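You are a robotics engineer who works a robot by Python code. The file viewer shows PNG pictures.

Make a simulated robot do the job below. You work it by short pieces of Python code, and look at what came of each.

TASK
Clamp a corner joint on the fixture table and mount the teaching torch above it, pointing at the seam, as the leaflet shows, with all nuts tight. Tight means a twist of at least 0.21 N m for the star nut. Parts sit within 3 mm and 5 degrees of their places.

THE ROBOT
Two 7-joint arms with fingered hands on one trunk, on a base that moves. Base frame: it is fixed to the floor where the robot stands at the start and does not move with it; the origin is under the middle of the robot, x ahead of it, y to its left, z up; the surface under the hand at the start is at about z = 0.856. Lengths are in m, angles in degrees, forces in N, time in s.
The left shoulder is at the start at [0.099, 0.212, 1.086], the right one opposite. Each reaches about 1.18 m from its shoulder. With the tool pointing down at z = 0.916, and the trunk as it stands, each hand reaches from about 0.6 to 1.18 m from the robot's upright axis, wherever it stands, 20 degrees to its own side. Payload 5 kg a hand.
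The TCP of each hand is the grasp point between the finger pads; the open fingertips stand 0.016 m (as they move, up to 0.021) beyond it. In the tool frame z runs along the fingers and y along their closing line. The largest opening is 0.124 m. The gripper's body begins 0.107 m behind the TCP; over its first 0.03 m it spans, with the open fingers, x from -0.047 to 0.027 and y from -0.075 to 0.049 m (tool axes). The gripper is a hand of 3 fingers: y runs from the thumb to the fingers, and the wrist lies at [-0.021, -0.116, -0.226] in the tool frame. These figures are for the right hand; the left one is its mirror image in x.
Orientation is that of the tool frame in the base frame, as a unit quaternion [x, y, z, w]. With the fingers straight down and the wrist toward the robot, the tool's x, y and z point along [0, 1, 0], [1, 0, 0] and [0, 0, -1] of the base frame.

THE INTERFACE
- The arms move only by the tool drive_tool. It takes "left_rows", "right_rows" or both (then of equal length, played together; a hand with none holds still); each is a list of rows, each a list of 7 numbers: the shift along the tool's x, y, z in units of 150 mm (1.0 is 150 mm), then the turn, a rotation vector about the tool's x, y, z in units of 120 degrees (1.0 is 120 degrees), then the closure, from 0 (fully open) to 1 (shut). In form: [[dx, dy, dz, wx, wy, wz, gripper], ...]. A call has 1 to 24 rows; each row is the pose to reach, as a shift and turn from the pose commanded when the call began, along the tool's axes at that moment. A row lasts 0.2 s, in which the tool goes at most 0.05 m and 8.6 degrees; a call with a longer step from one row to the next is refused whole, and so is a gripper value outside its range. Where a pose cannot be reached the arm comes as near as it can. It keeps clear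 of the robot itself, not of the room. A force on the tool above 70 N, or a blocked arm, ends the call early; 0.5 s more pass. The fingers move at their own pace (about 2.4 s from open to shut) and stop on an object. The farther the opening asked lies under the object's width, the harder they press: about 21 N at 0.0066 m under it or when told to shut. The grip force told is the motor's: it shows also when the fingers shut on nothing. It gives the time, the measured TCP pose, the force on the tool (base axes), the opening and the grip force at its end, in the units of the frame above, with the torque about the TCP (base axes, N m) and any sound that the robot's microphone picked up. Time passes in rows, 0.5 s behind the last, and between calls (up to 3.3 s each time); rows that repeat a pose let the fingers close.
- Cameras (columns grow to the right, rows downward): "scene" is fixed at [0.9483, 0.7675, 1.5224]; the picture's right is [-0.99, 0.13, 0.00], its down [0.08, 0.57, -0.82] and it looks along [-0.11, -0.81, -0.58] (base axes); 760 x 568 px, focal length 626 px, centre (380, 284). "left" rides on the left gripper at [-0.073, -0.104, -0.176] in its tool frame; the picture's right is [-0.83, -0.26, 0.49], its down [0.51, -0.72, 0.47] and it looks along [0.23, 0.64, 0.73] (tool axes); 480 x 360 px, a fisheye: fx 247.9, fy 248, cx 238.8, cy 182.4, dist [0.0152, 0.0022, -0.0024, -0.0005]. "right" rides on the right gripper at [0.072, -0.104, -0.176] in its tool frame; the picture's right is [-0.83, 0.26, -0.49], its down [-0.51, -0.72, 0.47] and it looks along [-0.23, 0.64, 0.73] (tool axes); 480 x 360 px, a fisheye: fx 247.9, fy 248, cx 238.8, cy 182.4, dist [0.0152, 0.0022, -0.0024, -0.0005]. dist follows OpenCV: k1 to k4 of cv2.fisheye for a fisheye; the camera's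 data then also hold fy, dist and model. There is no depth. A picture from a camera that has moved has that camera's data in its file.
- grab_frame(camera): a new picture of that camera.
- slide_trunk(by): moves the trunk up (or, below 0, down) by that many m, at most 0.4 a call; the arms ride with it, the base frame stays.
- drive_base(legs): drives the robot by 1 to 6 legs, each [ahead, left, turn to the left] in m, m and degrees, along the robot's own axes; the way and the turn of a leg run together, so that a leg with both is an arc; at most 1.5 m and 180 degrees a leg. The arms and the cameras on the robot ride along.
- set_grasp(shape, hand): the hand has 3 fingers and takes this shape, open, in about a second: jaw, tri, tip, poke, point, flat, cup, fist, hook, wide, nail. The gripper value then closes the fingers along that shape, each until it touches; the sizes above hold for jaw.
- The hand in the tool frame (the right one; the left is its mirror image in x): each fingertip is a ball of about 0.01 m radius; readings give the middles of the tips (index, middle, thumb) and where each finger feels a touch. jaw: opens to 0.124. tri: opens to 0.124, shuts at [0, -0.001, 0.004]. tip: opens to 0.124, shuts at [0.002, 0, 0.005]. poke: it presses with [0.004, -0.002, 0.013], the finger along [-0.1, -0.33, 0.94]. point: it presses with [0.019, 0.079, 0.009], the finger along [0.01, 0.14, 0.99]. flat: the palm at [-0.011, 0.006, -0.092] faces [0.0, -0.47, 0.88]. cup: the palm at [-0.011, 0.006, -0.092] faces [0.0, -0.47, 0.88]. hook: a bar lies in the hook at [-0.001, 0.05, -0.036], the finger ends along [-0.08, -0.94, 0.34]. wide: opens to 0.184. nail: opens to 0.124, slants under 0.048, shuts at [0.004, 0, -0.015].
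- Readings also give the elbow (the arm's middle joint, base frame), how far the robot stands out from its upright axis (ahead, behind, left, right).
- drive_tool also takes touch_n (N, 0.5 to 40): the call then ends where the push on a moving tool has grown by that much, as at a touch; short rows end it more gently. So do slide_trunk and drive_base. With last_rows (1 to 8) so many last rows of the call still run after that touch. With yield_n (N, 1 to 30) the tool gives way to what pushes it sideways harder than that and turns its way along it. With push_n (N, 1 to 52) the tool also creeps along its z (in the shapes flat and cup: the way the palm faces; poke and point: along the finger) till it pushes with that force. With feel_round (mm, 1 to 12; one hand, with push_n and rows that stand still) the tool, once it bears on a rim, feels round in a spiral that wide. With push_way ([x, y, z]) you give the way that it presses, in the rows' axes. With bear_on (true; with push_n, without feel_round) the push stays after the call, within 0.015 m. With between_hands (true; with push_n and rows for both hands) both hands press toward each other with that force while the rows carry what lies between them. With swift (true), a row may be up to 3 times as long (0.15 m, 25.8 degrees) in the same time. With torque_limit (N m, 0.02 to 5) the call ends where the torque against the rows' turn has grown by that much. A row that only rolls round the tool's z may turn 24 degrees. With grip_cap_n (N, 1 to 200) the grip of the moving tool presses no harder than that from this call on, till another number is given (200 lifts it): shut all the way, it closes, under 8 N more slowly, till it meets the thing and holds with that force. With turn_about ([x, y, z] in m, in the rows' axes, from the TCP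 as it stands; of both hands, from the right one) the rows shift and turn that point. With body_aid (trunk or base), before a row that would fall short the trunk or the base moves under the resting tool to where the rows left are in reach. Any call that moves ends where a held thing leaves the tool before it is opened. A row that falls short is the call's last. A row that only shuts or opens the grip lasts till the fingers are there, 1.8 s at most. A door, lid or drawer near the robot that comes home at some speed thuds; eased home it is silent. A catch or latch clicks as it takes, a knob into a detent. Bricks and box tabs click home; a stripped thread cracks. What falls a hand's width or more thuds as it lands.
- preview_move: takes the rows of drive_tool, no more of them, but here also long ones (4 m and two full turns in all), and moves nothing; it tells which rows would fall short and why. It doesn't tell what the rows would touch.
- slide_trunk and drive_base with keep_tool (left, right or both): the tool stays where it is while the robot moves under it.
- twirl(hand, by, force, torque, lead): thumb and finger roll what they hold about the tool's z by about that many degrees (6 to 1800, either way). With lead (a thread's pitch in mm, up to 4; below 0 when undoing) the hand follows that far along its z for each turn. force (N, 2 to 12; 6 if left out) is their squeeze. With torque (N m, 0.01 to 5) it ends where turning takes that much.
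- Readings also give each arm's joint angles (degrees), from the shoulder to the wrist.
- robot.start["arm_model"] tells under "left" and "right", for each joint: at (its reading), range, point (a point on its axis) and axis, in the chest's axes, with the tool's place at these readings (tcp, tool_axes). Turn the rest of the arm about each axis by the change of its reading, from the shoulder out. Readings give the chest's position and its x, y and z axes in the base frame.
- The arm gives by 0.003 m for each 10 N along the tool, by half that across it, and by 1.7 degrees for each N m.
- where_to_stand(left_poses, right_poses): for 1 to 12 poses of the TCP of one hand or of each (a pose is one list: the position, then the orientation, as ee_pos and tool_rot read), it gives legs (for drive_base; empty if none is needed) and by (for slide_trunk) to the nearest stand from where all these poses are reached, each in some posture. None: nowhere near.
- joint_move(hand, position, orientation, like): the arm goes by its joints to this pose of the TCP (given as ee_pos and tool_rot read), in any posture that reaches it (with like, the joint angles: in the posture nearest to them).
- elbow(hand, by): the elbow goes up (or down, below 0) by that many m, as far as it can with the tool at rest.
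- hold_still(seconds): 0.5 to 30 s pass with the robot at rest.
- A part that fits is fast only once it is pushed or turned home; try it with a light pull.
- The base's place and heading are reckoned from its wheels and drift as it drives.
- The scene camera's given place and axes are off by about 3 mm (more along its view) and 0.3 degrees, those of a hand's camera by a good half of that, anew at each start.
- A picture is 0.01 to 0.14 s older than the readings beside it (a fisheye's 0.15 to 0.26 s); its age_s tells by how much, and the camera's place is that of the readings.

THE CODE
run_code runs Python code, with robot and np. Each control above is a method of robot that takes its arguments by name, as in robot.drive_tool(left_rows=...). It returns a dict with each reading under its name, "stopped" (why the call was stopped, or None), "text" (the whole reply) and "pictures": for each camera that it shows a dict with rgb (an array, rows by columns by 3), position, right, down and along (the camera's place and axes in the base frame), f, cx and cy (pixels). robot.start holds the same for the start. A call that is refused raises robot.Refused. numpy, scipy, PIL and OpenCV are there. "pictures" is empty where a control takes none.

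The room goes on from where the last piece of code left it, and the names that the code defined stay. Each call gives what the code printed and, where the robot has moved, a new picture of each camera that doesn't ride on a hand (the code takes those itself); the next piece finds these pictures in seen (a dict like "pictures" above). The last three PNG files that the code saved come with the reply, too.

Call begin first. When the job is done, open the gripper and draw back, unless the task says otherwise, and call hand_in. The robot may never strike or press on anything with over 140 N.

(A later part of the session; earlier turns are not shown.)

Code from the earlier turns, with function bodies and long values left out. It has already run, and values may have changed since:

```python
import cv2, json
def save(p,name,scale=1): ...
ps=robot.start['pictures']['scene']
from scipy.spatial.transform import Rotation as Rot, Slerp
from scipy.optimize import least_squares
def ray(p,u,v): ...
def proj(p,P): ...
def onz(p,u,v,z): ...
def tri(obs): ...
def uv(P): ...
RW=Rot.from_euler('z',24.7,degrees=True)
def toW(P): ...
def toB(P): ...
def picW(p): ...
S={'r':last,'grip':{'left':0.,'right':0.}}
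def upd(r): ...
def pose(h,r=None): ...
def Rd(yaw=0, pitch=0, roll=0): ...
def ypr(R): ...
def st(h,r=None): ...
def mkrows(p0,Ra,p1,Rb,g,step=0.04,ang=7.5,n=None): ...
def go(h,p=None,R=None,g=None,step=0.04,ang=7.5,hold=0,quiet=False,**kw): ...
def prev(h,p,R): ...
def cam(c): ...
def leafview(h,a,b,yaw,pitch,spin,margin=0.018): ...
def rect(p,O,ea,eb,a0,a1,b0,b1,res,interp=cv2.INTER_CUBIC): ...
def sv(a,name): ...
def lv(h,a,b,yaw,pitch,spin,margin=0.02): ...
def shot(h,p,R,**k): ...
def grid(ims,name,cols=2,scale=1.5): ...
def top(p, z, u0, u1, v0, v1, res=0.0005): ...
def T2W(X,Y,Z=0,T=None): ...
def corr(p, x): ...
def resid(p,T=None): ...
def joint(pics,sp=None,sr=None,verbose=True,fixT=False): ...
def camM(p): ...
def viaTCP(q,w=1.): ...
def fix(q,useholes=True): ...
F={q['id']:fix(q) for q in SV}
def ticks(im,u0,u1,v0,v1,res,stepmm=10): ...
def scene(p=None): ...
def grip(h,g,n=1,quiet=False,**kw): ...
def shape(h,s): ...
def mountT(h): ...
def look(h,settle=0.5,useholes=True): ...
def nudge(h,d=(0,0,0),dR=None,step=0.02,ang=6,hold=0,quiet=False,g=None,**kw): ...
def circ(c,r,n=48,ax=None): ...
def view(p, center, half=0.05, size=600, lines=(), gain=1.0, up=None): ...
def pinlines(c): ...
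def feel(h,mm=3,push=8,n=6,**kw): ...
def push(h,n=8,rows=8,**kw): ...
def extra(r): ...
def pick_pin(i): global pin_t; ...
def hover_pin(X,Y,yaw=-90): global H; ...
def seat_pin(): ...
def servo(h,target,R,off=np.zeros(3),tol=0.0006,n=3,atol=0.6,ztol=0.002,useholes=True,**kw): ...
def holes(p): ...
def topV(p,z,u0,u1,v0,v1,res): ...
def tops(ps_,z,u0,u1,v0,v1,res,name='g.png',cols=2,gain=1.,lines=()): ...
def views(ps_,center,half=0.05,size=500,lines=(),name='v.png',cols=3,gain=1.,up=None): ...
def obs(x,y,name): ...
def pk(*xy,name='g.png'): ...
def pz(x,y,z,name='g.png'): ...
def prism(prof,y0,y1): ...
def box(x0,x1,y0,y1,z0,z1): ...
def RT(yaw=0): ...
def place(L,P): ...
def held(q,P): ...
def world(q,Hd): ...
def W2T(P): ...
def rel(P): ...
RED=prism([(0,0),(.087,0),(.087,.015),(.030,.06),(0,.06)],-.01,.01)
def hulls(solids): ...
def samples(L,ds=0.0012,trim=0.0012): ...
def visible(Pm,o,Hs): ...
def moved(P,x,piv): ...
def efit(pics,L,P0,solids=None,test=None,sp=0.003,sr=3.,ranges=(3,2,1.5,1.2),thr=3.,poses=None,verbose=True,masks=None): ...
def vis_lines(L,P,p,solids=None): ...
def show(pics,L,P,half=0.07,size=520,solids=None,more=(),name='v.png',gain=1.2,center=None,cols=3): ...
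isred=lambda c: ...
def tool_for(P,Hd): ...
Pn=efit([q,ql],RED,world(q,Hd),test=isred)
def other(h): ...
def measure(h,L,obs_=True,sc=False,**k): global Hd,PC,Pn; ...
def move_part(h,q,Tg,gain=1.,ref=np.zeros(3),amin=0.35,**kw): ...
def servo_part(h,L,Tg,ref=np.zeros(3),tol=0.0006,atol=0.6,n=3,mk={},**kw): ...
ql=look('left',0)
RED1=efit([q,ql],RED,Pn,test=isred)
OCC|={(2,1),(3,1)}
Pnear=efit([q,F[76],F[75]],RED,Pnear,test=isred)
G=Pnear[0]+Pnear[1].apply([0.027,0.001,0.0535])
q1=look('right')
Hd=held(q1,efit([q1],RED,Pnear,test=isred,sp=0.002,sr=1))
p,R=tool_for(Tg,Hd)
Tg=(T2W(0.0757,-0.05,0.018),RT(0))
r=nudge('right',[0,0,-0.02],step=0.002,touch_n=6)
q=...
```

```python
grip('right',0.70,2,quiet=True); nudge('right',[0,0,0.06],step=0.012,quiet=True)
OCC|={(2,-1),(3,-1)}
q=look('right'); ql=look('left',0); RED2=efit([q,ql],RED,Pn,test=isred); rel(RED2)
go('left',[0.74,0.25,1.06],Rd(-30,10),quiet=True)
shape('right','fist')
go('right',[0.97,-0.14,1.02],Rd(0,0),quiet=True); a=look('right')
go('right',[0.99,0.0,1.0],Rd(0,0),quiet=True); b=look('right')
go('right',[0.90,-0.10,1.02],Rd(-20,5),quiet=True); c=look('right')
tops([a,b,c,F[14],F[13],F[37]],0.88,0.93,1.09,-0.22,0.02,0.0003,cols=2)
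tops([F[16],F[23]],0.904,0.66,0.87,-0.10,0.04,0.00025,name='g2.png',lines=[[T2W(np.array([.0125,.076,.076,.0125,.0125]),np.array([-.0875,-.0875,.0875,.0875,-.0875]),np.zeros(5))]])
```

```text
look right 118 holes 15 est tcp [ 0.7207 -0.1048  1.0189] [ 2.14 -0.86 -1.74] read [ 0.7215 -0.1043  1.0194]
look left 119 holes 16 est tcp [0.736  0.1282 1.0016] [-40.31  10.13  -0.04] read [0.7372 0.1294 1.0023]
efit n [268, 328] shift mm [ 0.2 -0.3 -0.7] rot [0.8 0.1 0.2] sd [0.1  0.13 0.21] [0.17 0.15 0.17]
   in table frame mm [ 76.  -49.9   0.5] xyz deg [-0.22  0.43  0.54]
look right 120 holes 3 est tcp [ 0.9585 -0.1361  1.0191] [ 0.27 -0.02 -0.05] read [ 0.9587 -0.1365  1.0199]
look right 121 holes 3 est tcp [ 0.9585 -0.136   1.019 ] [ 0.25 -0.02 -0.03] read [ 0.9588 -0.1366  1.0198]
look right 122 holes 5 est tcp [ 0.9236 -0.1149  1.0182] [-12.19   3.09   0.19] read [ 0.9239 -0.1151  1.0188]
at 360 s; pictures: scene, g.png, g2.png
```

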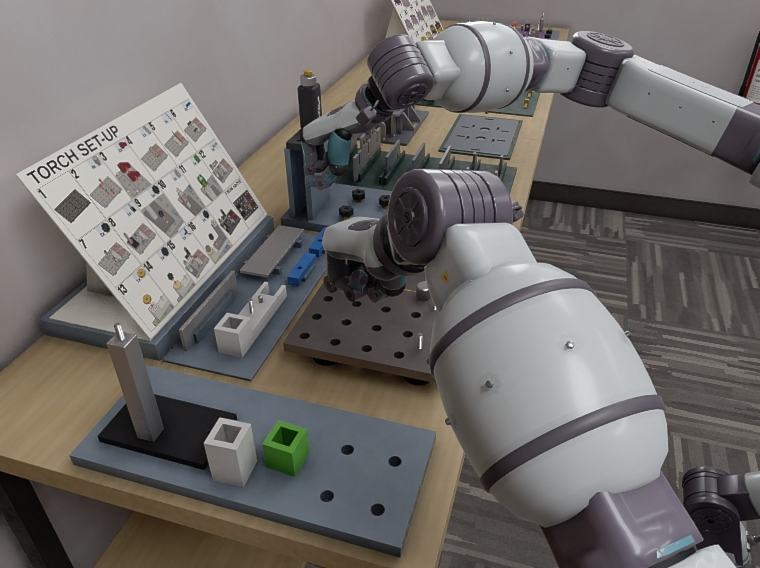

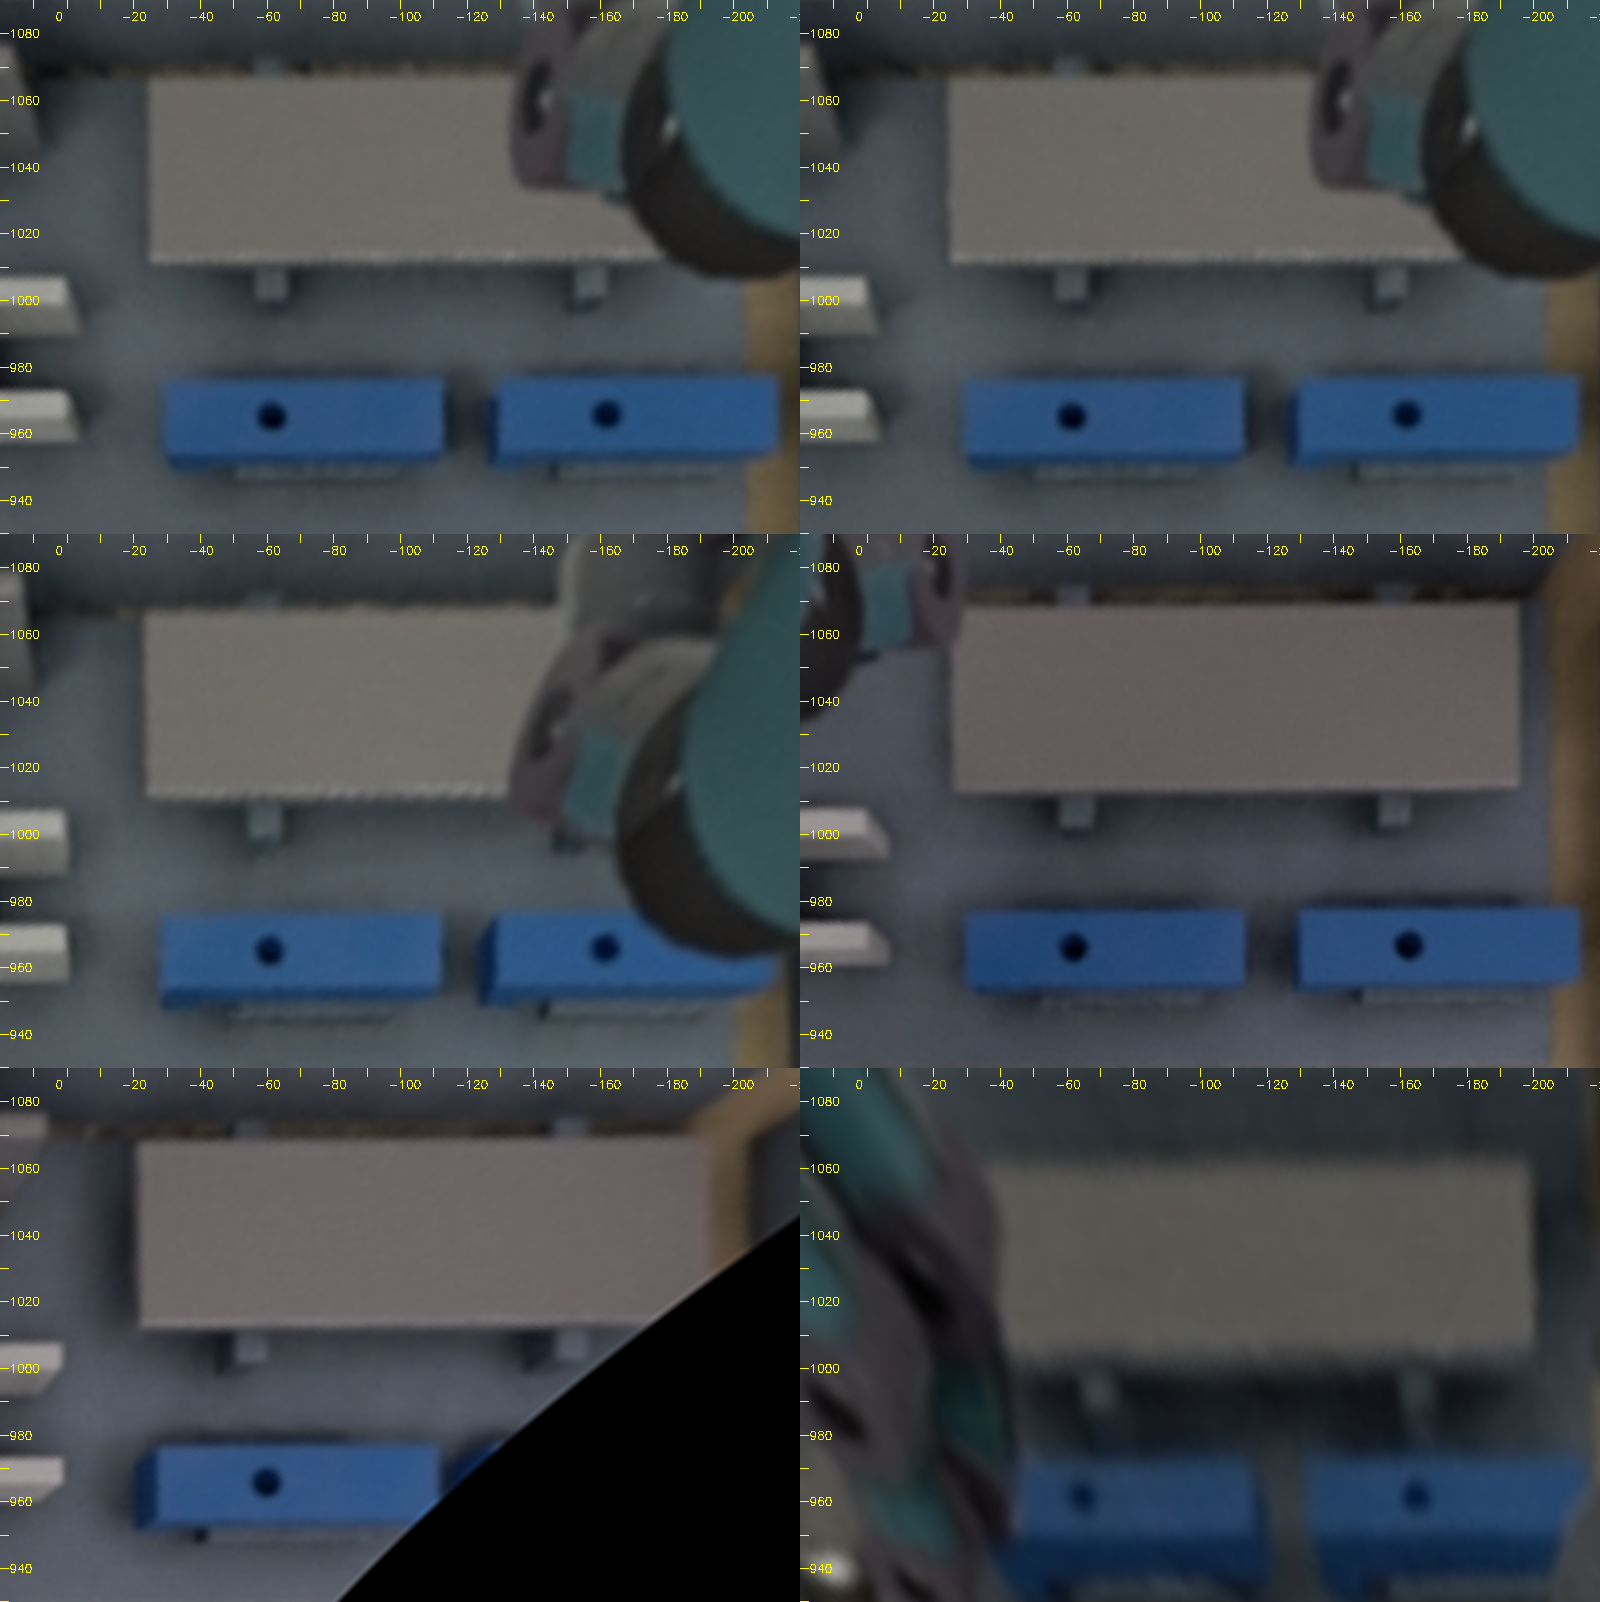

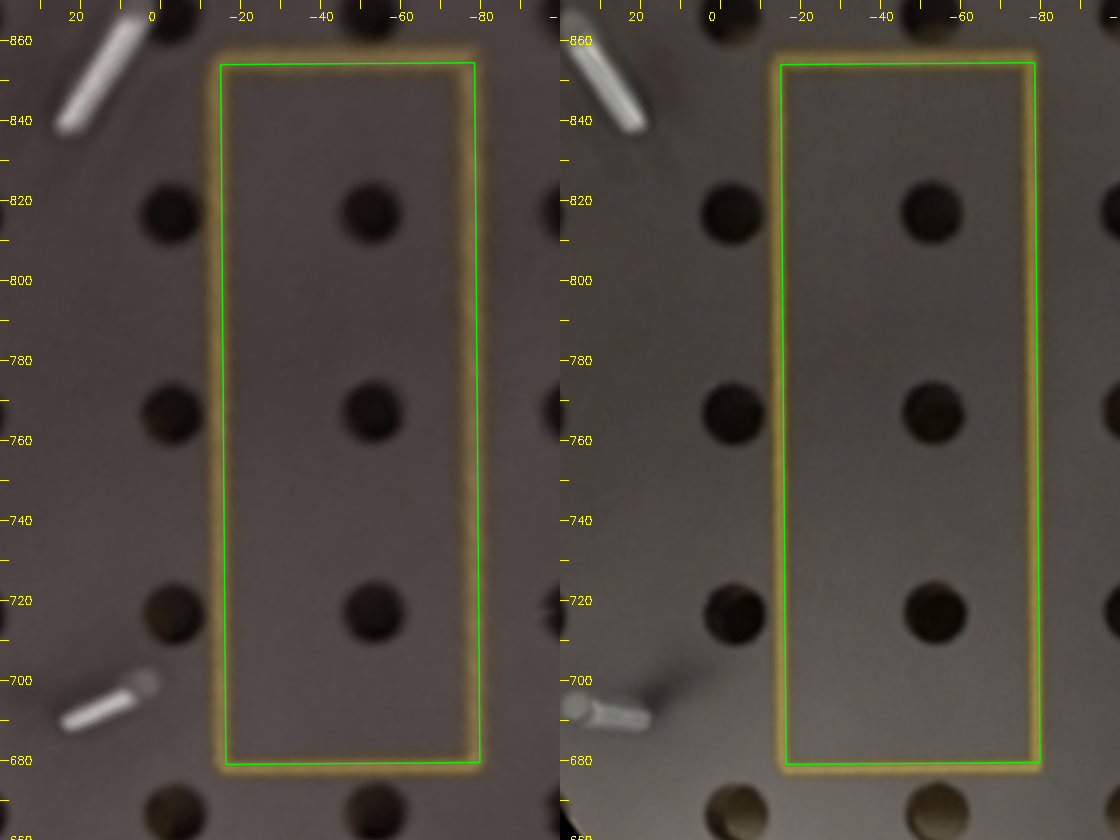

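```python
st('right'); print(prev('right',[1.04,-0.11,0.9],Rd(0))['text'])
print('plate far-left'); pk((149,76),(144,609),(138,1137))
print('plate near-left'); pk((150,261),(147,796),(953,792),(141,1326))
print('plate far-right'); pk((1519,603),(1533,1155))
print('plate near-right'); pk((1519,787),(1531,1345))
print('clamp1 hole'); pk((272,416),(270,950),(1074,947),(267,1482),(1083,1496))
print('clamp2 hole'); pk((607,415),(605,949),(1409,946),(1416,1495))
print('clamp1 corners'); pk((165,380),(162,914),(966,912),(157,1446)); pk((444,378),(443,913),(1244,910),(440,1444)); pk((165,455),(162,989),(967,987),(157,1521))
print('rails'); pk((272,298),(266,836),(1077,826),(252,1362))
for o in (S['r'],): print(o['chest position'],o['trunk travel left (down, up)'])
```

```text
right t 359.6 p [ 0.9239 -0.1151  1.0188] ypr [-12.2   3.    0.2] F [-0.1  0.2  0.2] T [0.03 0.   0.01] w 0.0 gf 0.0 elb [ 0.51 -0.44  1.17] q [-44.0, 146.6, 91.6, 87.2, 61.6, -81.2, 67.1]  
right hand would fall short: row 1, 2, 3, 4, 5, 6, 7, 8, 9, 10, 11, 12 (row 1: joint 2 at its end (1 is at the shoulder); short by 0.01 m and 1.0 degrees; another posture of the arm reaches the last pose; with body_aid the robot looks for a place from which the rows are in reach)
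right fingertips at the last pose, as now bent (base frame): [[1.011, -0.266, 0.971], [0.999, -0.285, 0.971], [1.042, -0.26, 0.924]]
plate far-left
[ 1.0723 -0.0236  0.8738] miss mm [0.8, 0.4, 0.8]
plate near-left
[ 1.0148 -0.0244  0.8744] miss mm [0.3, 0.3, 0.2, 0.3]
plate far-right
[ 1.0733 -0.1985  0.8739] miss mm [0.5, 0.5]
plate near-right
[ 1.0168 -0.1982  0.8733] miss mm [0.1, 0.1]
clamp1 hole
[ 0.9669 -0.0619  0.876 ] miss mm [0.4, 0.3, 0.2, 0.4, 0.3]
clamp2 hole
[ 0.9673 -0.1635  0.8758] miss mm [0.3, 0.2, 0.3, 0.0]
clamp1 corners
[ 0.9778 -0.0289  0.8758] miss mm [0.2, 0.3, 0.1, 0.1]
[ 0.9777 -0.1135  0.8777] miss mm [0.2, 0.2, 0.2, 0.2]
[ 0.9551 -0.029   0.8756] miss mm [0.2, 0.3, 0.2, 0.1]
rails
[ 1.0064 -0.0617  0.868 ] miss mm [0.3, 0.5, 0.5, 0.3]
[0.1931, 0.225, 1.1085] [-0.285, 0.278]
at 360 s; pictures: scene
```

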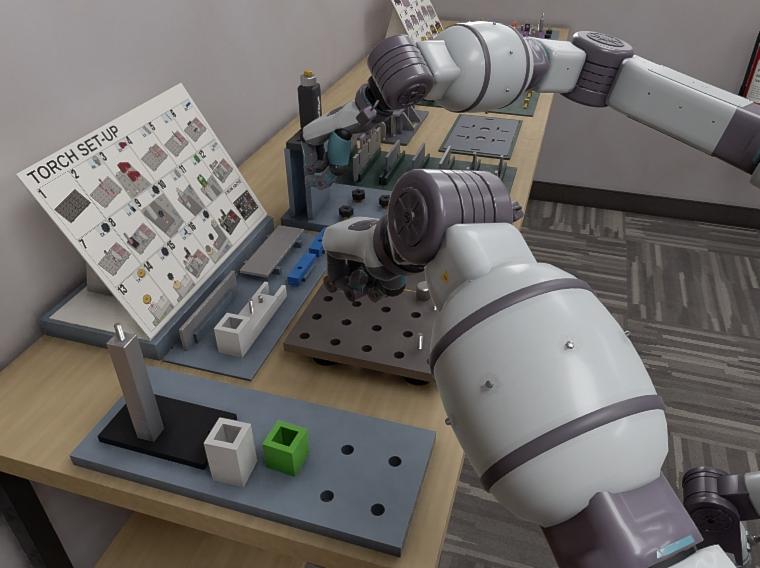

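```python
_go=go
def go(h,p=None,R=None,*a,**k):
    r=_go(h,p,R,*a,**k)
    if p is not None and not r['stopped']:
        e=np.linalg.norm(pose(h)[0]-np.array(p,float))
        if e>0.007 and 'push_n' not in k: print('!! off by',round(e,4),extra(r)); st(h)
    return r
go('right',[0.75,-0.25,1.12],Rd(0,0))
go('right',[0.55,-0.48,1.22],Rd(0,0))
def toBpose(p,R): return list(map(float,toB(p))),list(map(float,(RW.inv()*R).as_quat()))
def jmove(h,p,R,like=None):
    P,Q=toBpose(p,R); r=upd(robot.joint_move(hand=h,position=P,orientation=Q,**({'like':list(map(float,like))} if like is not None else {}))); st(h); print(extra(r)); return r
print(S['r']['left_joint angles'])
try:
    jmove('right',[0.55,-0.48,1.22],Rd(0,0),[135,70,-70,115,80,-90,45])
except robot.Refused as e: print('refused',e)
```

```text
right t 361.6 p [ 0.7476 -0.2494  1.1231] ypr [ 0.2 -0.2 -0.1] F [0.7 0.9 0.3] T [-0.   -0.01 -0.03] w 0.0 gf 0.1 elb [ 0.37 -0.59  1.2 ] q [-34.9, 122.7, 97.8, 109.2, 78.8, -86.4, 51.2]  
right t 363.8 p [ 0.5483 -0.481   1.2207] ypr [-0.   0.  -0.2] F [ 1.1 -0.   0.6] T [-0.03 -0.    0.03] w 0.0 gf 0.1 elb [ 0.16 -0.68  1.15] q [-21.7, 95.4, 105.1, 113.6, 93.9, -99.8, 29.2]  
[117.7, 64.5, -58.6, 114.1, 81.5, -69.0, 19.6]
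right t 374.4 p [ 0.5497 -0.4792  1.2205] ypr [ 0.2 -0.3  0.2] F [-0.5 -0.2 -0.9] T [ 0.01  0.03 -0.05] w 0.0 gf 0.0 elb [ 0.17 -0.69  1.14] q [-34.1, 95.9, 117.4, 113.6, 93.2, -100.7, 29.3]  
[]
at 374 s; pictures: scene
```

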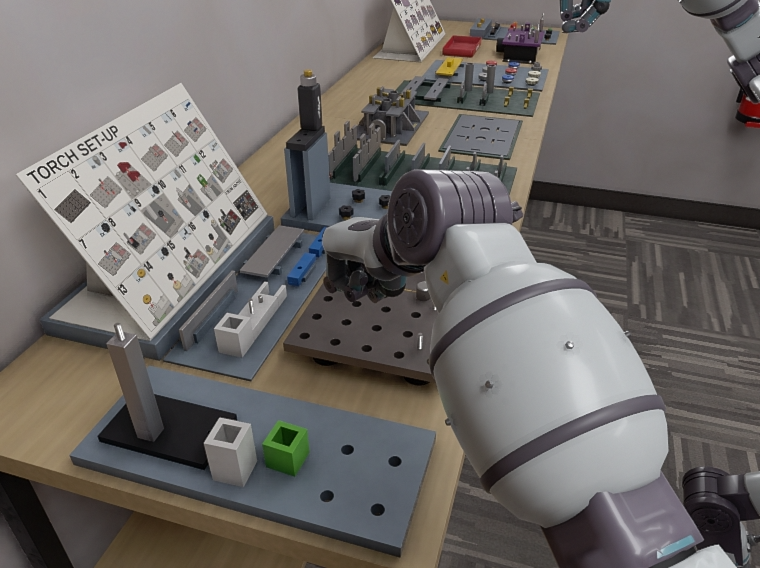

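```python
AM=robot.start['arm_model']
def chest(r=None):
    r=r or S['r']; A=np.array(r['chest axes']).T; U_,_,Vt=np.linalg.svd(A); return toW(r['chest position']),RW*Rot.from_matrix(U_@Vt)
def fk(h,q,r=None):
    m=AM[h]; R=Rot.identity(); t=np.zeros(3); pts=[]
    for i in range(7):
        a=np.array(m['axis'][i]); a/=np.linalg.norm(a); pt=np.array(m['point'][i]); pts.append(R.apply(pt)+t)
        Ri=Rot.from_rotvec(a*np.radians(q[i]-m['at'][i])); t=t+R.apply(pt-Ri.apply(pt)); R=R*Ri
    c,Rc=chest(r); Tm=np.array(m['tool_axes']).T; U_,_,Vt=np.linalg.svd(Tm)
    return c+Rc.apply(R.apply(m['tcp'])+t),Rc*R*Rot.from_matrix(U_@Vt),c+Rc.apply(np.array(pts))
def ik(h,p,R,q0,w=0.002):
    rg=np.array(AM[h]['range'])
    def f(q):
        a,b,_=fk(h,q); return np.r_[(a-p)*10,(b*R.inv()).as_rotvec()*3,(q-q0)*w*0.01]
    s=least_squares(f,np.clip(q0,rg[:,0]+1,rg[:,1]-1),bounds=(rg[:,0],rg[:,1])); return s.x,np.linalg.norm(s.fun[:6])
q=S['r']['right_joint angles']; a,b,pts=fk('right',q); print(a,ypr(b),pts)
for q0 in([146,84,-62.6,113.6,93.2,-100.7,29.3],[146,84,62.6,113.6,93.2,-100.7,29.3],[120,70,-40,113.6,93.2,-100.7,29.3]):
    s,e=ik('right',*pose('right'),np.array(q0,float)); print(s.round(1),e,fk('right',s)[2][3])
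```

```text
[ 0.55   -0.4811  1.2193] [ 0.2226 -0.3021  0.1423] [[ 0.0996 -0.1283  1.0976]
 [ 0.0995 -0.212   1.0976]
 [ 0.1132 -0.3548  1.1027]
 [ 0.1691 -0.6847  1.1413]
 [ 0.2631 -0.6481  1.2466]
 [ 0.4355 -0.5035  1.4455]
 [ 0.4683 -0.5033  1.4013]]
[ 146.    83.9  -62.6  113.7   93.3 -100.8   29.6] 4.063006266704135e-09 [ 0.1704 -0.6844  1.142 ]
[ 105.4   72.8  -12.8  113.7   85.  -115.    29.3] 1.034381734705516e-06 [ 0.251  -0.6668  1.079 ]
[ 122.9   81.4  -36.8  113.7   90.9 -105.    29.7] 5.592544354365359e-08 [ 0.1932 -0.6819  1.1221]
at 374 s; pictures: none, as the robot has not moved
```

```python
try:
    r=jmove('right',[0.55,-0.48,1.22],Rd(0,0),[122.9,81.4,-36.8,113.7,90.9,-105,29.7]); print(r['text'][-600:])
except robot.Refused as e: print('refused',e)
```

```text
right t 380.6 p [ 0.5501 -0.4802  1.2198] ypr [-0.1 -0.1 -0.2] F [-0.4 -0.1  0.1] T [ 0.    0.02 -0.01] w 0.0 gf 0.0 elb [ 0.02 -0.61  1.34] q [61.6, 122.4, -1.8, 113.6, 115.6, -66.0, 20.6]  
[]
_wrist_force: [-0.4, 0.1, 0.1]
right_ft_torque: [0.01, 0.02, -0.01]
right_grip_width: 0.0
right_grasp_force: 0.0
right_shape: fist
right_fingertips: [[0.0074, -0.0064, -0.07], [-0.0144, -0.0089, -0.0697], [0.0258, 0.02, -0.0231]]
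right_joint angles: [61.6, 122.4, -1.8, 113.6, 115.6, -66.0, 20.6]
right_elbow: [-0.1223, -0.3046, 1.3432]
trunk travel left (down, up): [-0.287, 0.276]
robot x, y, heading: [0.1176, 0.2596, -24.6]
stands out: [0.783, 0.296, 0.722, 0.709]
chest position: [0.1936, 0.226, 1.1075]
chest axes: [[0.7381, -0.3403, -0.5825], [0.4187, 0.9081, 0.0001], [0.529, -0.244, 0.8128]]
at 381 s; pictures: scene
```

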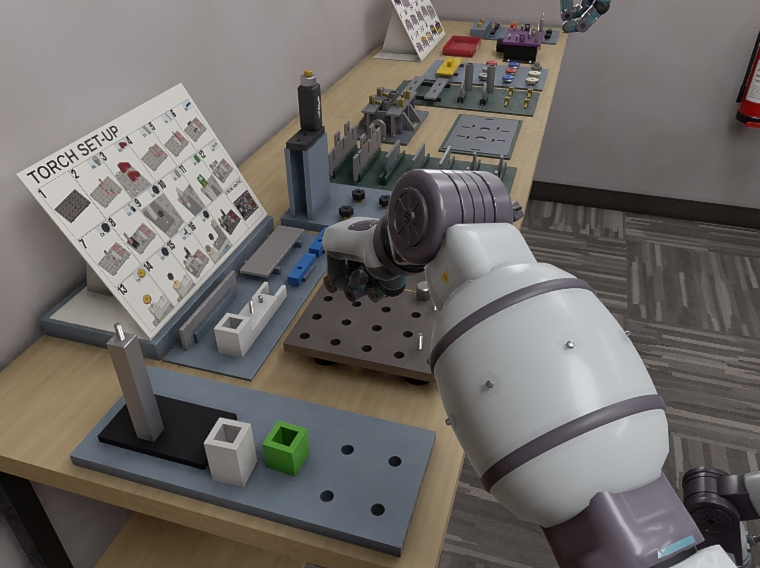

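```python
r=upd(robot.elbow(hand='right',by=-0.24)); st('right'); print(extra(r))
```

```text
right t 385.6 p [ 0.5503 -0.4802  1.2197] ypr [-0.1 -0.1 -0.2] F [0.1 0.4 0.5] T [ 0.02 -0.01  0.01] w 0.0 gf 0.1 elb [ 0.16 -0.68  1.14] q [-22.3, 95.7, 105.4, 113.4, 93.7, -99.7, 29.3]  
['right hand out of reach, approached as far as the arm can: row 1']
at 386 s; pictures: scene
```

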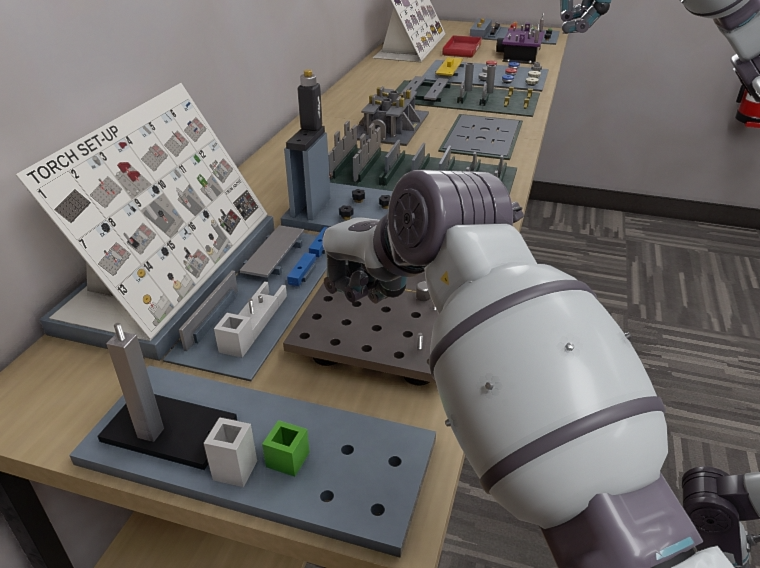

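```python
pt=np.array([0.72,-0.22,1.22]); s,e=ik('right',pt,Rd(0),np.array([125,45,-55,110,75,-100,50.])); print(s,e,fk('right',s)[2][3])
try:
    r=jmove('right',pt,Rd(0,0),s)
except robot.Refused as e: print('refused',e)
```

```text
[ 133.6322   46.945   -53.7195  105.2402   74.1373 -107.9899   49.4509] 1.0754803943306692e-07 [ 0.4401 -0.5404  1.1628]
refused it found no way there; nothing moved
at 386 s; pictures: scene
```

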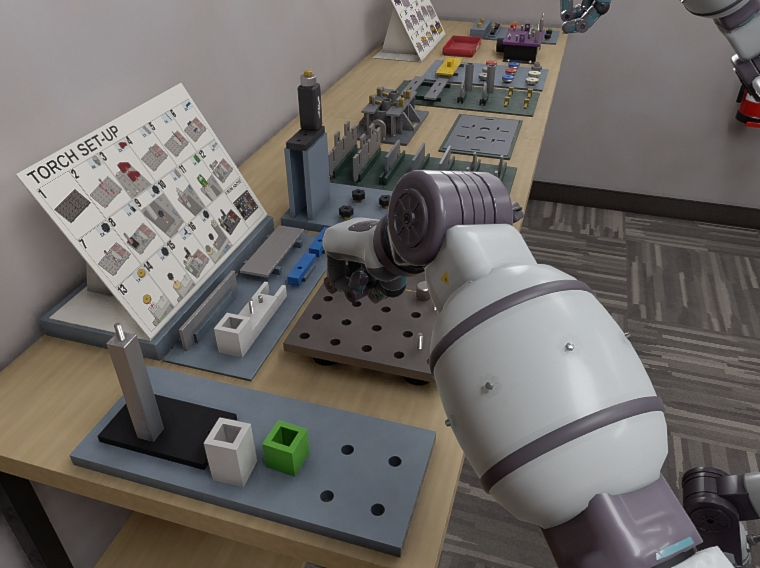

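```python
def trace(h,p,R,q0,dz,n=25):
    rg=np.array(AM[h]['range']); q,e=ik(h,p,R,np.array(q0,float)); out=[q]; z=fk(h,q)[2][3][2]
    for i in range(n):
        z+=dz/n
        def f(x):
            a,b,pts=fk(h,x); return np.r_[(a-p)*10,(b*R.inv()).as_rotvec()*3,(pts[3][2]-z)*5,(x-q)*1e-5]
        q=least_squares(f,np.clip(q,rg[:,0]+.1,rg[:,1]-.1),bounds=(rg[:,0],rg[:,1])).x; out.append(q)
    return np.array(out)
for p in([0.48,-0.48,1.2],[0.42,-0.5,1.15],[0.45,-0.6,1.15]):
    o=trace('right',np.array(p),Rd(0),[61.6,122.4,-1.8,113.6,115.6,-66,20.6],-0.26,20); print(p); print(o[::5].round(), fk('right',o[0])[2][3],fk('right',o[-1])[2][3])
```

```text
[0.48, -0.48, 1.2]
[[  77.  125.  -14.  121.  117.  -67.   20.]
 [  82.  114.  -12.  121.  110.  -77.   24.]
 [  89.  103.  -11.  121.  104.  -88.   28.]
 [ 134.   92.  -48.  121.   98. -101.   30.]
 [ 170.   93.  -83.  122.   97. -101.   30.]] [-0.0509 -0.6093  1.3144] [ 0.1003 -0.6899  1.1022]
[0.42, -0.5, 1.15]
[[  89.  132.  -31.  128.  120.  -61.   13.]
 [  98.  123.  -32.  128.  113.  -70.   18.]
 [ 110.  114.  -36.  128.  107.  -81.   22.]
 [ 132.  106.  -50.  128.  103.  -92.   25.]
 [ 170.  102.  -82.  128.   98. -103.   27.]] [-0.1289 -0.5782  1.3013] [ 0.0461 -0.6851  1.0506]
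[0.45, -0.6, 1.15]
[[  87.  128.  -35.  116.  120.  -61.    1.]
 [  97.  120.  -37.  116.  112.  -71.    6.]
 [ 111.  113.  -42.  116.  105.  -81.   10.]
 [ 135.  106.  -57.  116.   99.  -91.   12.]
 [ 170.  103.  -85.  116.   94. -101.   13.]] [-0.1004 -0.5989  1.2927] [ 0.0423 -0.6839  1.0438]
at 386 s; pictures: none, as the robot has not moved
```

```python
r=upd(robot.elbow(hand='right',by=0.2)); st('right')
go('right',[0.46,-0.49,1.19],Rd(0))
for i in range(8):
    r=upd(robot.elbow(hand='right',by=-0.04)); st('right')
    if r['right_joint angles'][0]>112: break
go('right',[0.62,-0.38,1.17],Rd(0))
```

```text
right t 390.2 p [ 0.5503 -0.4794  1.2212] ypr [-0.1 -0.2 -0.3] F [-1.   0.7  0.9] T [-0.01 -0.04  0.02] w 0.0 gf 0.0 elb [ 0.02 -0.61  1.35] q [61.6, 124.2, -2.6, 113.3, 117.3, -64.6, 19.5]  
right t 391.4 p [ 0.463  -0.493   1.1872] ypr [0.  0.5 0.5] F [ 0.3  0.9 -0.4] T [ 0.02 -0.   -0.03] w 0.0 gf 0.1 elb [-0.07 -0.61  1.29] q [83.7, 124.4, -20.1, 122.7, 116.8, -66.7, 17.9]  
right t 392.4 p [ 0.4618 -0.4937  1.1877] ypr [0.1 0.2 0.3] F [1.  0.  0.7] T [-0.01 -0.02  0.01] w 0.0 gf 0.1 elb [-0.05 -0.64  1.26] q [86.8, 119.5, -19.5, 122.7, 113.4, -72.0, 20.4]  
right t 393.5 p [ 0.4619 -0.4939  1.1876] ypr [0.1 0.2 0.3] F [ 0.2 -0.5 -0.1] T [-0.03  0.01  0.  ] w 0.0 gf 0.1 elb [-0.03 -0.66  1.22] q [91.4, 113.7, -19.6, 122.6, 109.7, -78.2, 22.9]  
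right t 394.4 p [ 0.4618 -0.4938  1.1878] ypr [0.1 0.2 0.3] F [-0.2  0.6  0.1] T [-0.   -0.02  0.02] w 0.0 gf 0.0 elb [-0.01 -0.67  1.19] q [97.1, 108.4, -21.7, 122.8, 106.4, -83.8, 24.8]  
right t 395.7 p [ 0.4622 -0.494   1.1873] ypr [0.1 0.1 0.4] F [-0.5 -0.3 -0.9] T [ 0.   -0.01  0.01] w 0.0 gf 0.1 elb [ 0.03 -0.68  1.16] q [107.2, 102.5, -27.5, 122.8, 103.1, -90.4, 26.6]  
right t 397.5 p [ 0.4623 -0.4932  1.1882] ypr [0.1 0.1 0.4] F [ 0.7  1.  -0.1] T [ 0.03  0.01 -0.02] w 0.0 gf 0.0 elb [ 0.07 -0.69  1.11] q [130.6, 96.7, -45.5, 122.4, 100.1, -98.1, 28.1]  
right t 399.2 p [ 0.6188 -0.3762  1.1707] ypr [ 0. -0.  0.] F [ 1.9 -0.2 -0.2] T [ 0.    0.02 -0.02] w 0.0 gf 0.1 elb [ 0.26 -0.66  1.13] q [129.0, 72.9, -51.7, 118.1, 84.4, -99.5, 41.4]
at 399 s; pictures: scene
```

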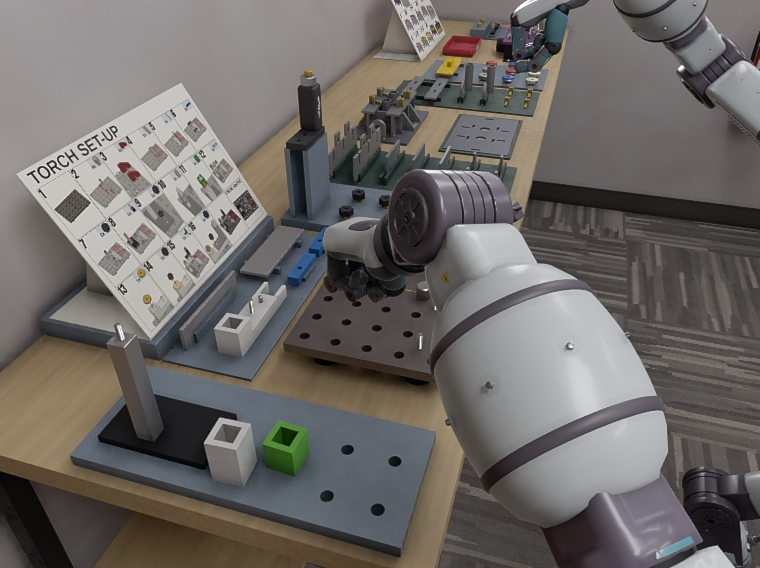

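```python
def clear(h):
    _,_,pts=fk(h,S['r'][h+'_joint angles']); e,w=pts[3],pts[5]; t=np.linspace(0,1,11)[:,None]; P=e+(w-e)*t
    rad=np.array([.09,.07,.06,.07,.09,.095,.095,.08,.06,.06,.06]); m=P[:,0]+rad*0.7>0.6
    print('   ',h,'elbow',e.round(2),'wrist',w.round(2),'lowest over bench',(P[:,2]-rad)[m].min().round(3) if m.any() else None)
shape('right','tri')
go('right',[0.85,-0.10,1.02],Rd(0),g=0.40,hold=2); clear('right')
go('left',[0.80,0.12,1.0],Rd(-60,15),quiet=True); clear('left')
q=look('right'); ql=look('left'); print(S['r']['right_fingertips'])
# side view onto the plane x_tool=0, tool y to the right, z down
def side(p,q,x=0.0,res=0.0002):
    O=q['ep']+q['eR'].apply([x,0,0]); im=np.clip(rect(p,O,q['eR'].apply([0,1,0]),q['eR'].apply([0,0,-1]),-.1,.1,-.03,.12,res)*1.4,0,255).astype(np.uint8).copy()
    for y in range(-100,101,10):
        X=int((y/1000+.1)/res); cv2.line(im,(X,0),(X,im.shape[0]),(255,255,0) if y%50==0 else (90,90,0),1)
    for z in range(-30,121,10):
        Y=int((.12-z/1000)/res); cv2.line(im,(0,Y),(im.shape[1],Y),(255,255,0) if z%50==0 else (90,90,0),1)
    return im
sv(side(ql,q,0.012),'side.png')
views([F[14],F[13],scene(ps),F[120]],[1.09,-0.19,0.875],0.06,500,cols=2)
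```

```text
right t 403.0 p [ 0.8492 -0.1013  1.0168] ypr [ 0. -0.  0.] F [ 0.1  0.4 -0.7] T [-0.    0.03 -0.03] w 0.0753 gf 0.1 elb [ 0.51 -0.47  1.09] q [123.9, 36.7, -68.7, 98.3, 59.3, -90.2, 55.5]  
    right elbow [ 0.5  -0.47  1.09] wrist [ 0.73 -0.12  1.24] lowest over bench 1.061
    left elbow [0.43 0.56 1.03] wrist [0.73 0.28 1.19] lowest over bench 1.005
look right 123 holes 12 est tcp [ 0.8499 -0.1011  1.0154] [ 0.1  -0.1   0.04] read [ 0.8492 -0.1009  1.0172]
look left 124 holes 19 est tcp [0.7955 0.1175 1.0028] [-59.86  15.41  -0.03] read [0.7975 0.1186 1.0034]
[[0.0123, 0.0474, 0.0047], [-0.0116, 0.0472, 0.0048], [0.0007, -0.048, 0.0032]]
at 406 s; pictures: scene, side.png, v.png
```

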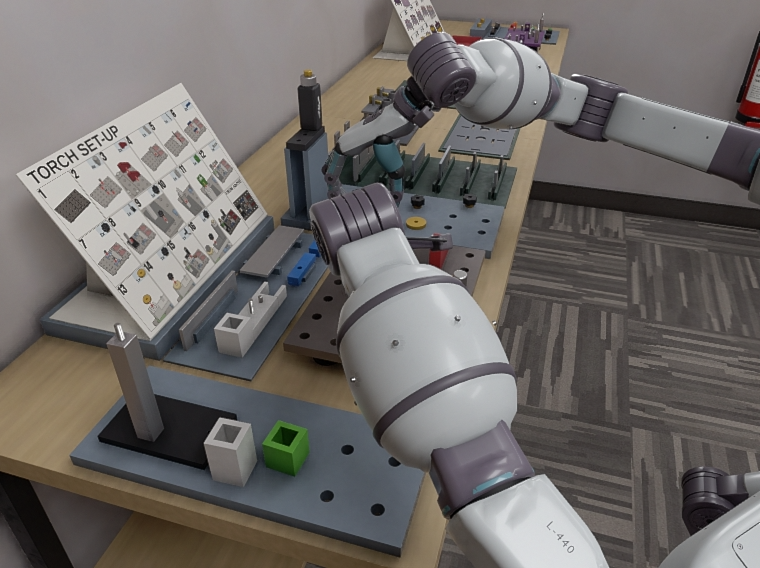

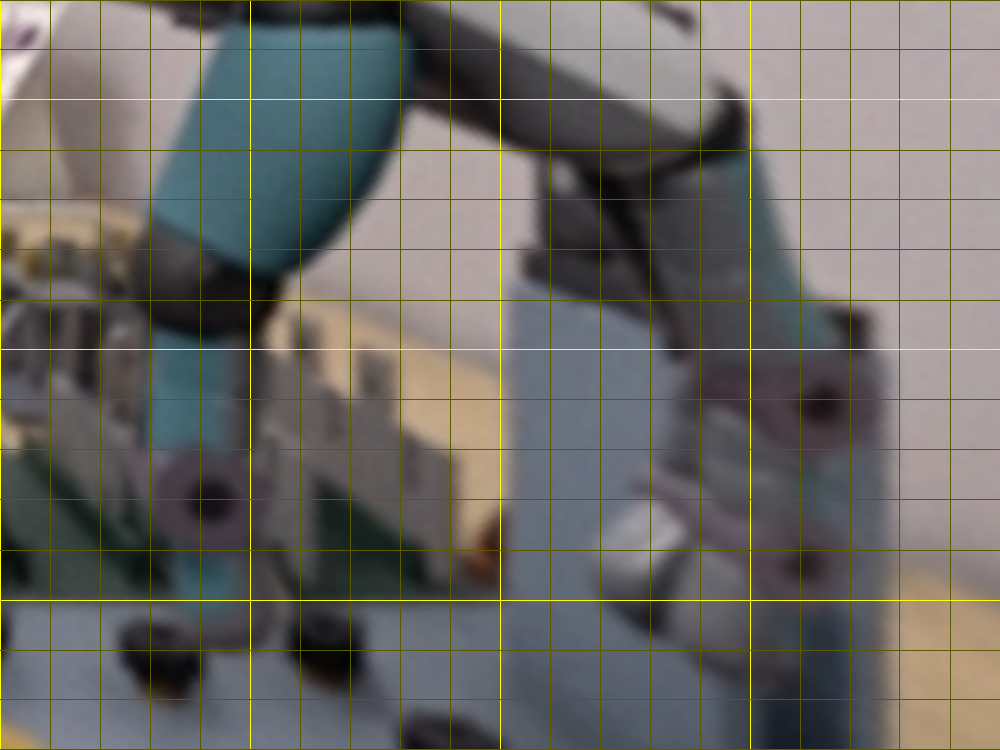

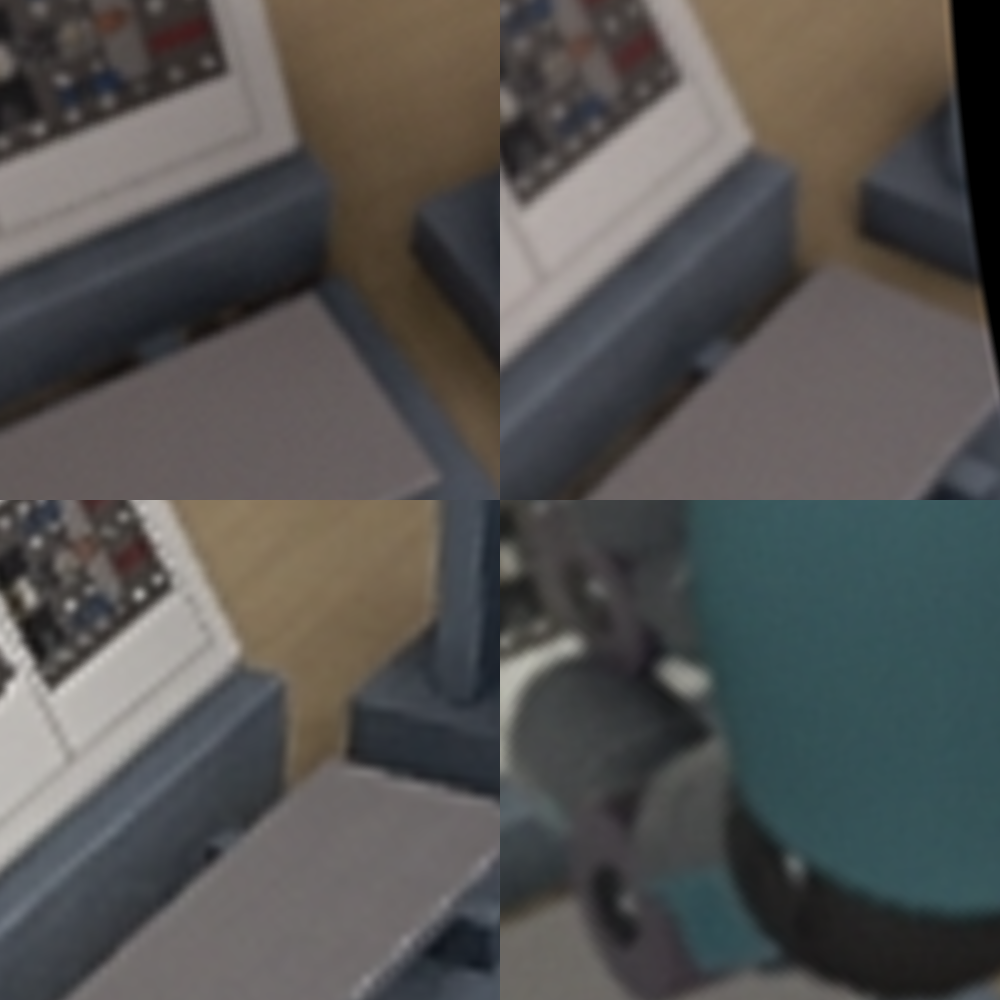

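```python
print('stand top front corner'); pk((328,180),(795,168),(283,681),name='v.png')
print('leaflet corner'); pk((301,143),(756,142),(243,655),name='v.png')
print('plate corner'); pk((318,291),(835,265),(337,759),name='v.png')
print('torch tray corner'); pk((417,214),(863,180),(352,703),name='v.png')
go('right',[0.85,-0.10,1.0],Rd(0),g=0.48,hold=2,quiet=True); q=look('right'); ql=look('left',0); print(S['r']['right_fingertips'])
sv(side(ql,q,0.022),'side.png')
```

```text
stand top front corner
[ 1.0944 -0.2144  0.8819] miss mm [0.8, 0.9, 0.8]
leaflet corner
[ 1.1041 -0.2119  0.8875] miss mm [0.5, 0.6, 0.5]
plate corner
[ 1.0717 -0.199   0.8734] miss mm [1.0, 0.4, 0.6]
torch tray corner
[ 1.0861 -0.2353  0.8677] miss mm [0.8, 1.3, 0.6]
look right 125 holes 10 est tcp [ 0.8489 -0.1007  1.0002] [ 0.11 -0.09  0.09] read [ 0.8496 -0.1004  1.0003]
look left 126 holes 19 est tcp [0.7954 0.1176 1.0028] [-59.85  15.41  -0.03] read [0.7976 0.1186 1.0034]
[[0.0127, 0.0417, 0.0046], [-0.0116, 0.0419, 0.0053], [0.0004, -0.0428, 0.0044]]
at 407 s; pictures: scene, side.png
```

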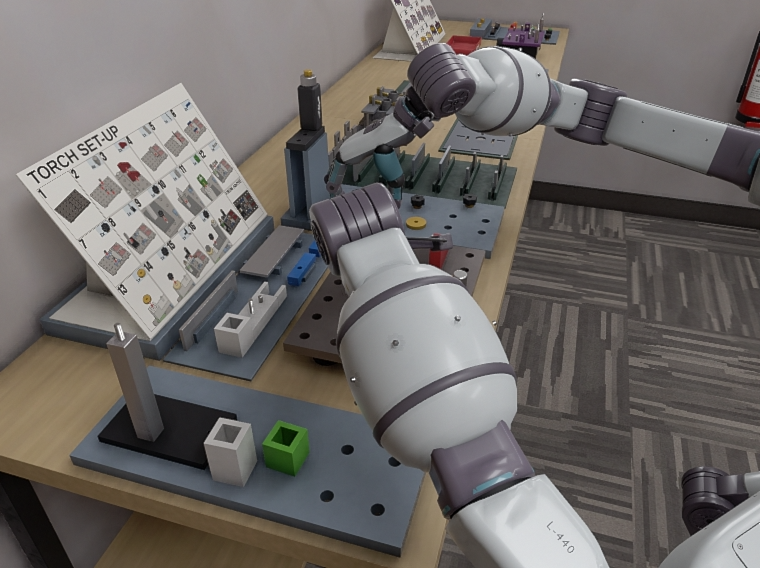

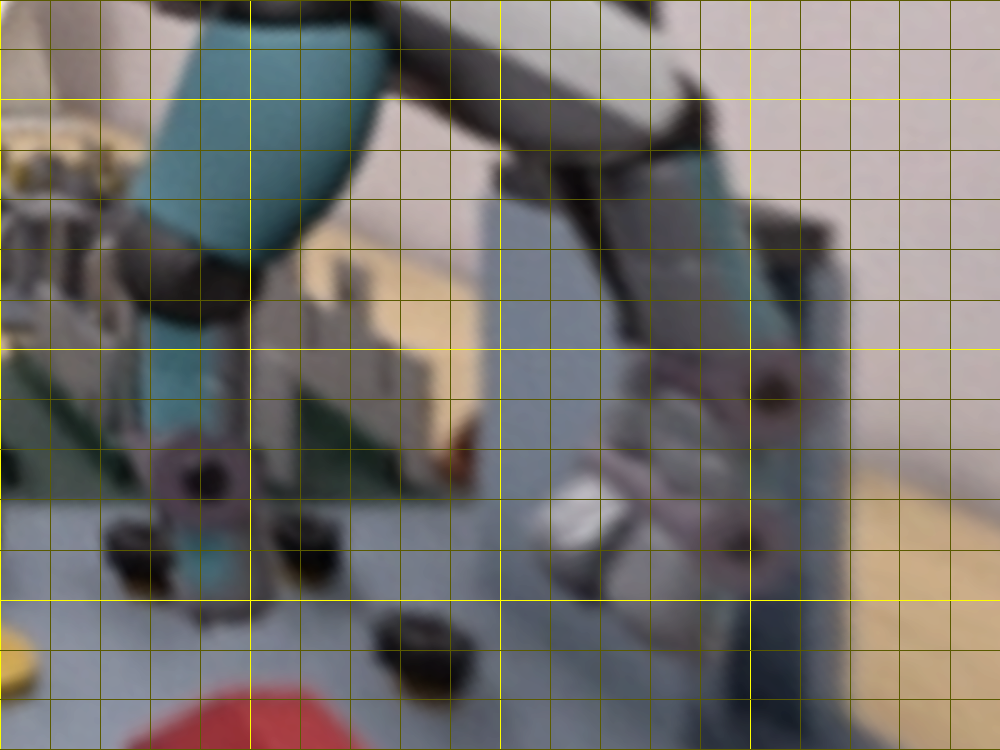

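```python
PLATE=box(-.0285,.0285,-.087,.087,0,.006)
go('left',[0.84,0.17,1.0],Rd(-35,10),quiet=True); ql=look('left')
Pp=(np.array([1.0443,-0.111,0.868]),RT(-90))
Pp=efit([F[14],F[120],F[122],F[13],ql],PLATE,Pp,sr=[0.3,0.3,2]); rel(Pp); print(Pp[0])
print(prev('right',[1.044,-0.111,0.89],Rd(0.4))['text'][:200])
go('right',[1.04,-0.111,0.97],Rd(0.4),g=0.85,quiet=True); clear('right')
q=servo('right',[1.043,-0.111,0.912],Rd(0.4),tol=0.001,touch_n=4); clear('right')
r=nudge('right',[0,0,-0.028],step=0.002,touch_n=3)
q=look('right'); ql=look('left',0)
show([q,ql],PLATE,Pp,half=0.11,size=700)
```

```text
look left 127 holes 18 est tcp [0.8394 0.1695 0.9991] [-35.13  10.09  -0.06] read [0.8404 0.17   1.0002]
efit n [424, 336, 407, 357, 439] shift mm [-0.3  0.1 -0.5] rot [-0.3 -0.5 -0.1] sd [0.1  0.07 0.16] [0.11 0.13 0.07]
   in table frame mm [109.8 276.8 -36.5] xyz deg [  0.34   0.52 -90.1 ]
[ 1.0441 -0.1109  0.8675]
every row is in reach
right fingertips at the last pose, as now bent (base frame): [[1.063, -0.285, 0.886], [1.053, -0.307, 0.886], [0.981, -0.261, 0.888]]
    right elbow [ 0.56 -0.36  1.09] wrist [ 0.92 -0.14  1.2 ] lowest over bench 1.0
look right 128 holes 0 est tcp [ 1.0379 -0.1113  0.969 ] [ 0.17 -0.12  0.07] read [ 1.0377 -0.1112  0.9694]
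   err mm [  5.1   0.3 -57. ] ang 0.27
look right 129 holes 0 est tcp [ 1.045  -0.1112  0.915 ] [ 0.19 -0.11  0.05] read [ 1.0442 -0.1117  0.9159]
   err mm [-2.   0.2 -3. ] ang 0.24
look right 130 holes 0 est tcp [ 1.0438 -0.1104  0.9137] [ 0.19 -0.15  0.07] read [ 1.0443 -0.1109  0.9139]
   err mm [-0.8 -0.6 -1.7] ang 0.26
look right 131 holes 0 est tcp [ 1.0423 -0.1106  0.9115] [ 0.13 -0.06  0.02] read [ 1.0413 -0.1106  0.912 ]
   err mm [ 0.7 -0.4  0.5] ang 0.28
    right elbow [ 0.55 -0.36  1.06] wrist [ 0.93 -0.14  1.14] lowest over bench 0.972
right t 418.9 p [ 1.0428 -0.1123  0.8928] ypr [ 0.2 -0.   0. ] F [ 0.1  0.8 -0.2] T [-0.02 -0.01 -0.01] w 0.0163 gf 0.0 elb [ 0.55 -0.36  1.05] q [118.7, 22.2, -72.1, 60.1, 54.8, -69.8, 37.6] STOP: stopped in row 12 (right hand): the force on the tool changed by as much as was asked; the commanded pose now lies on the row's line, as far along as the tool got
look right 132 holes 0 est tcp [ 1.0427 -0.1118  0.8926] [ 0.06 -0.14  0.07] read [ 1.043  -0.1124  0.8928]
look left 133 holes 17 est tcp [0.8394 0.1695 0.9994] [-35.17  10.05   0.01] read [0.8403 0.1701 1.0004]
at 419 s; pictures: scene, v.png
```

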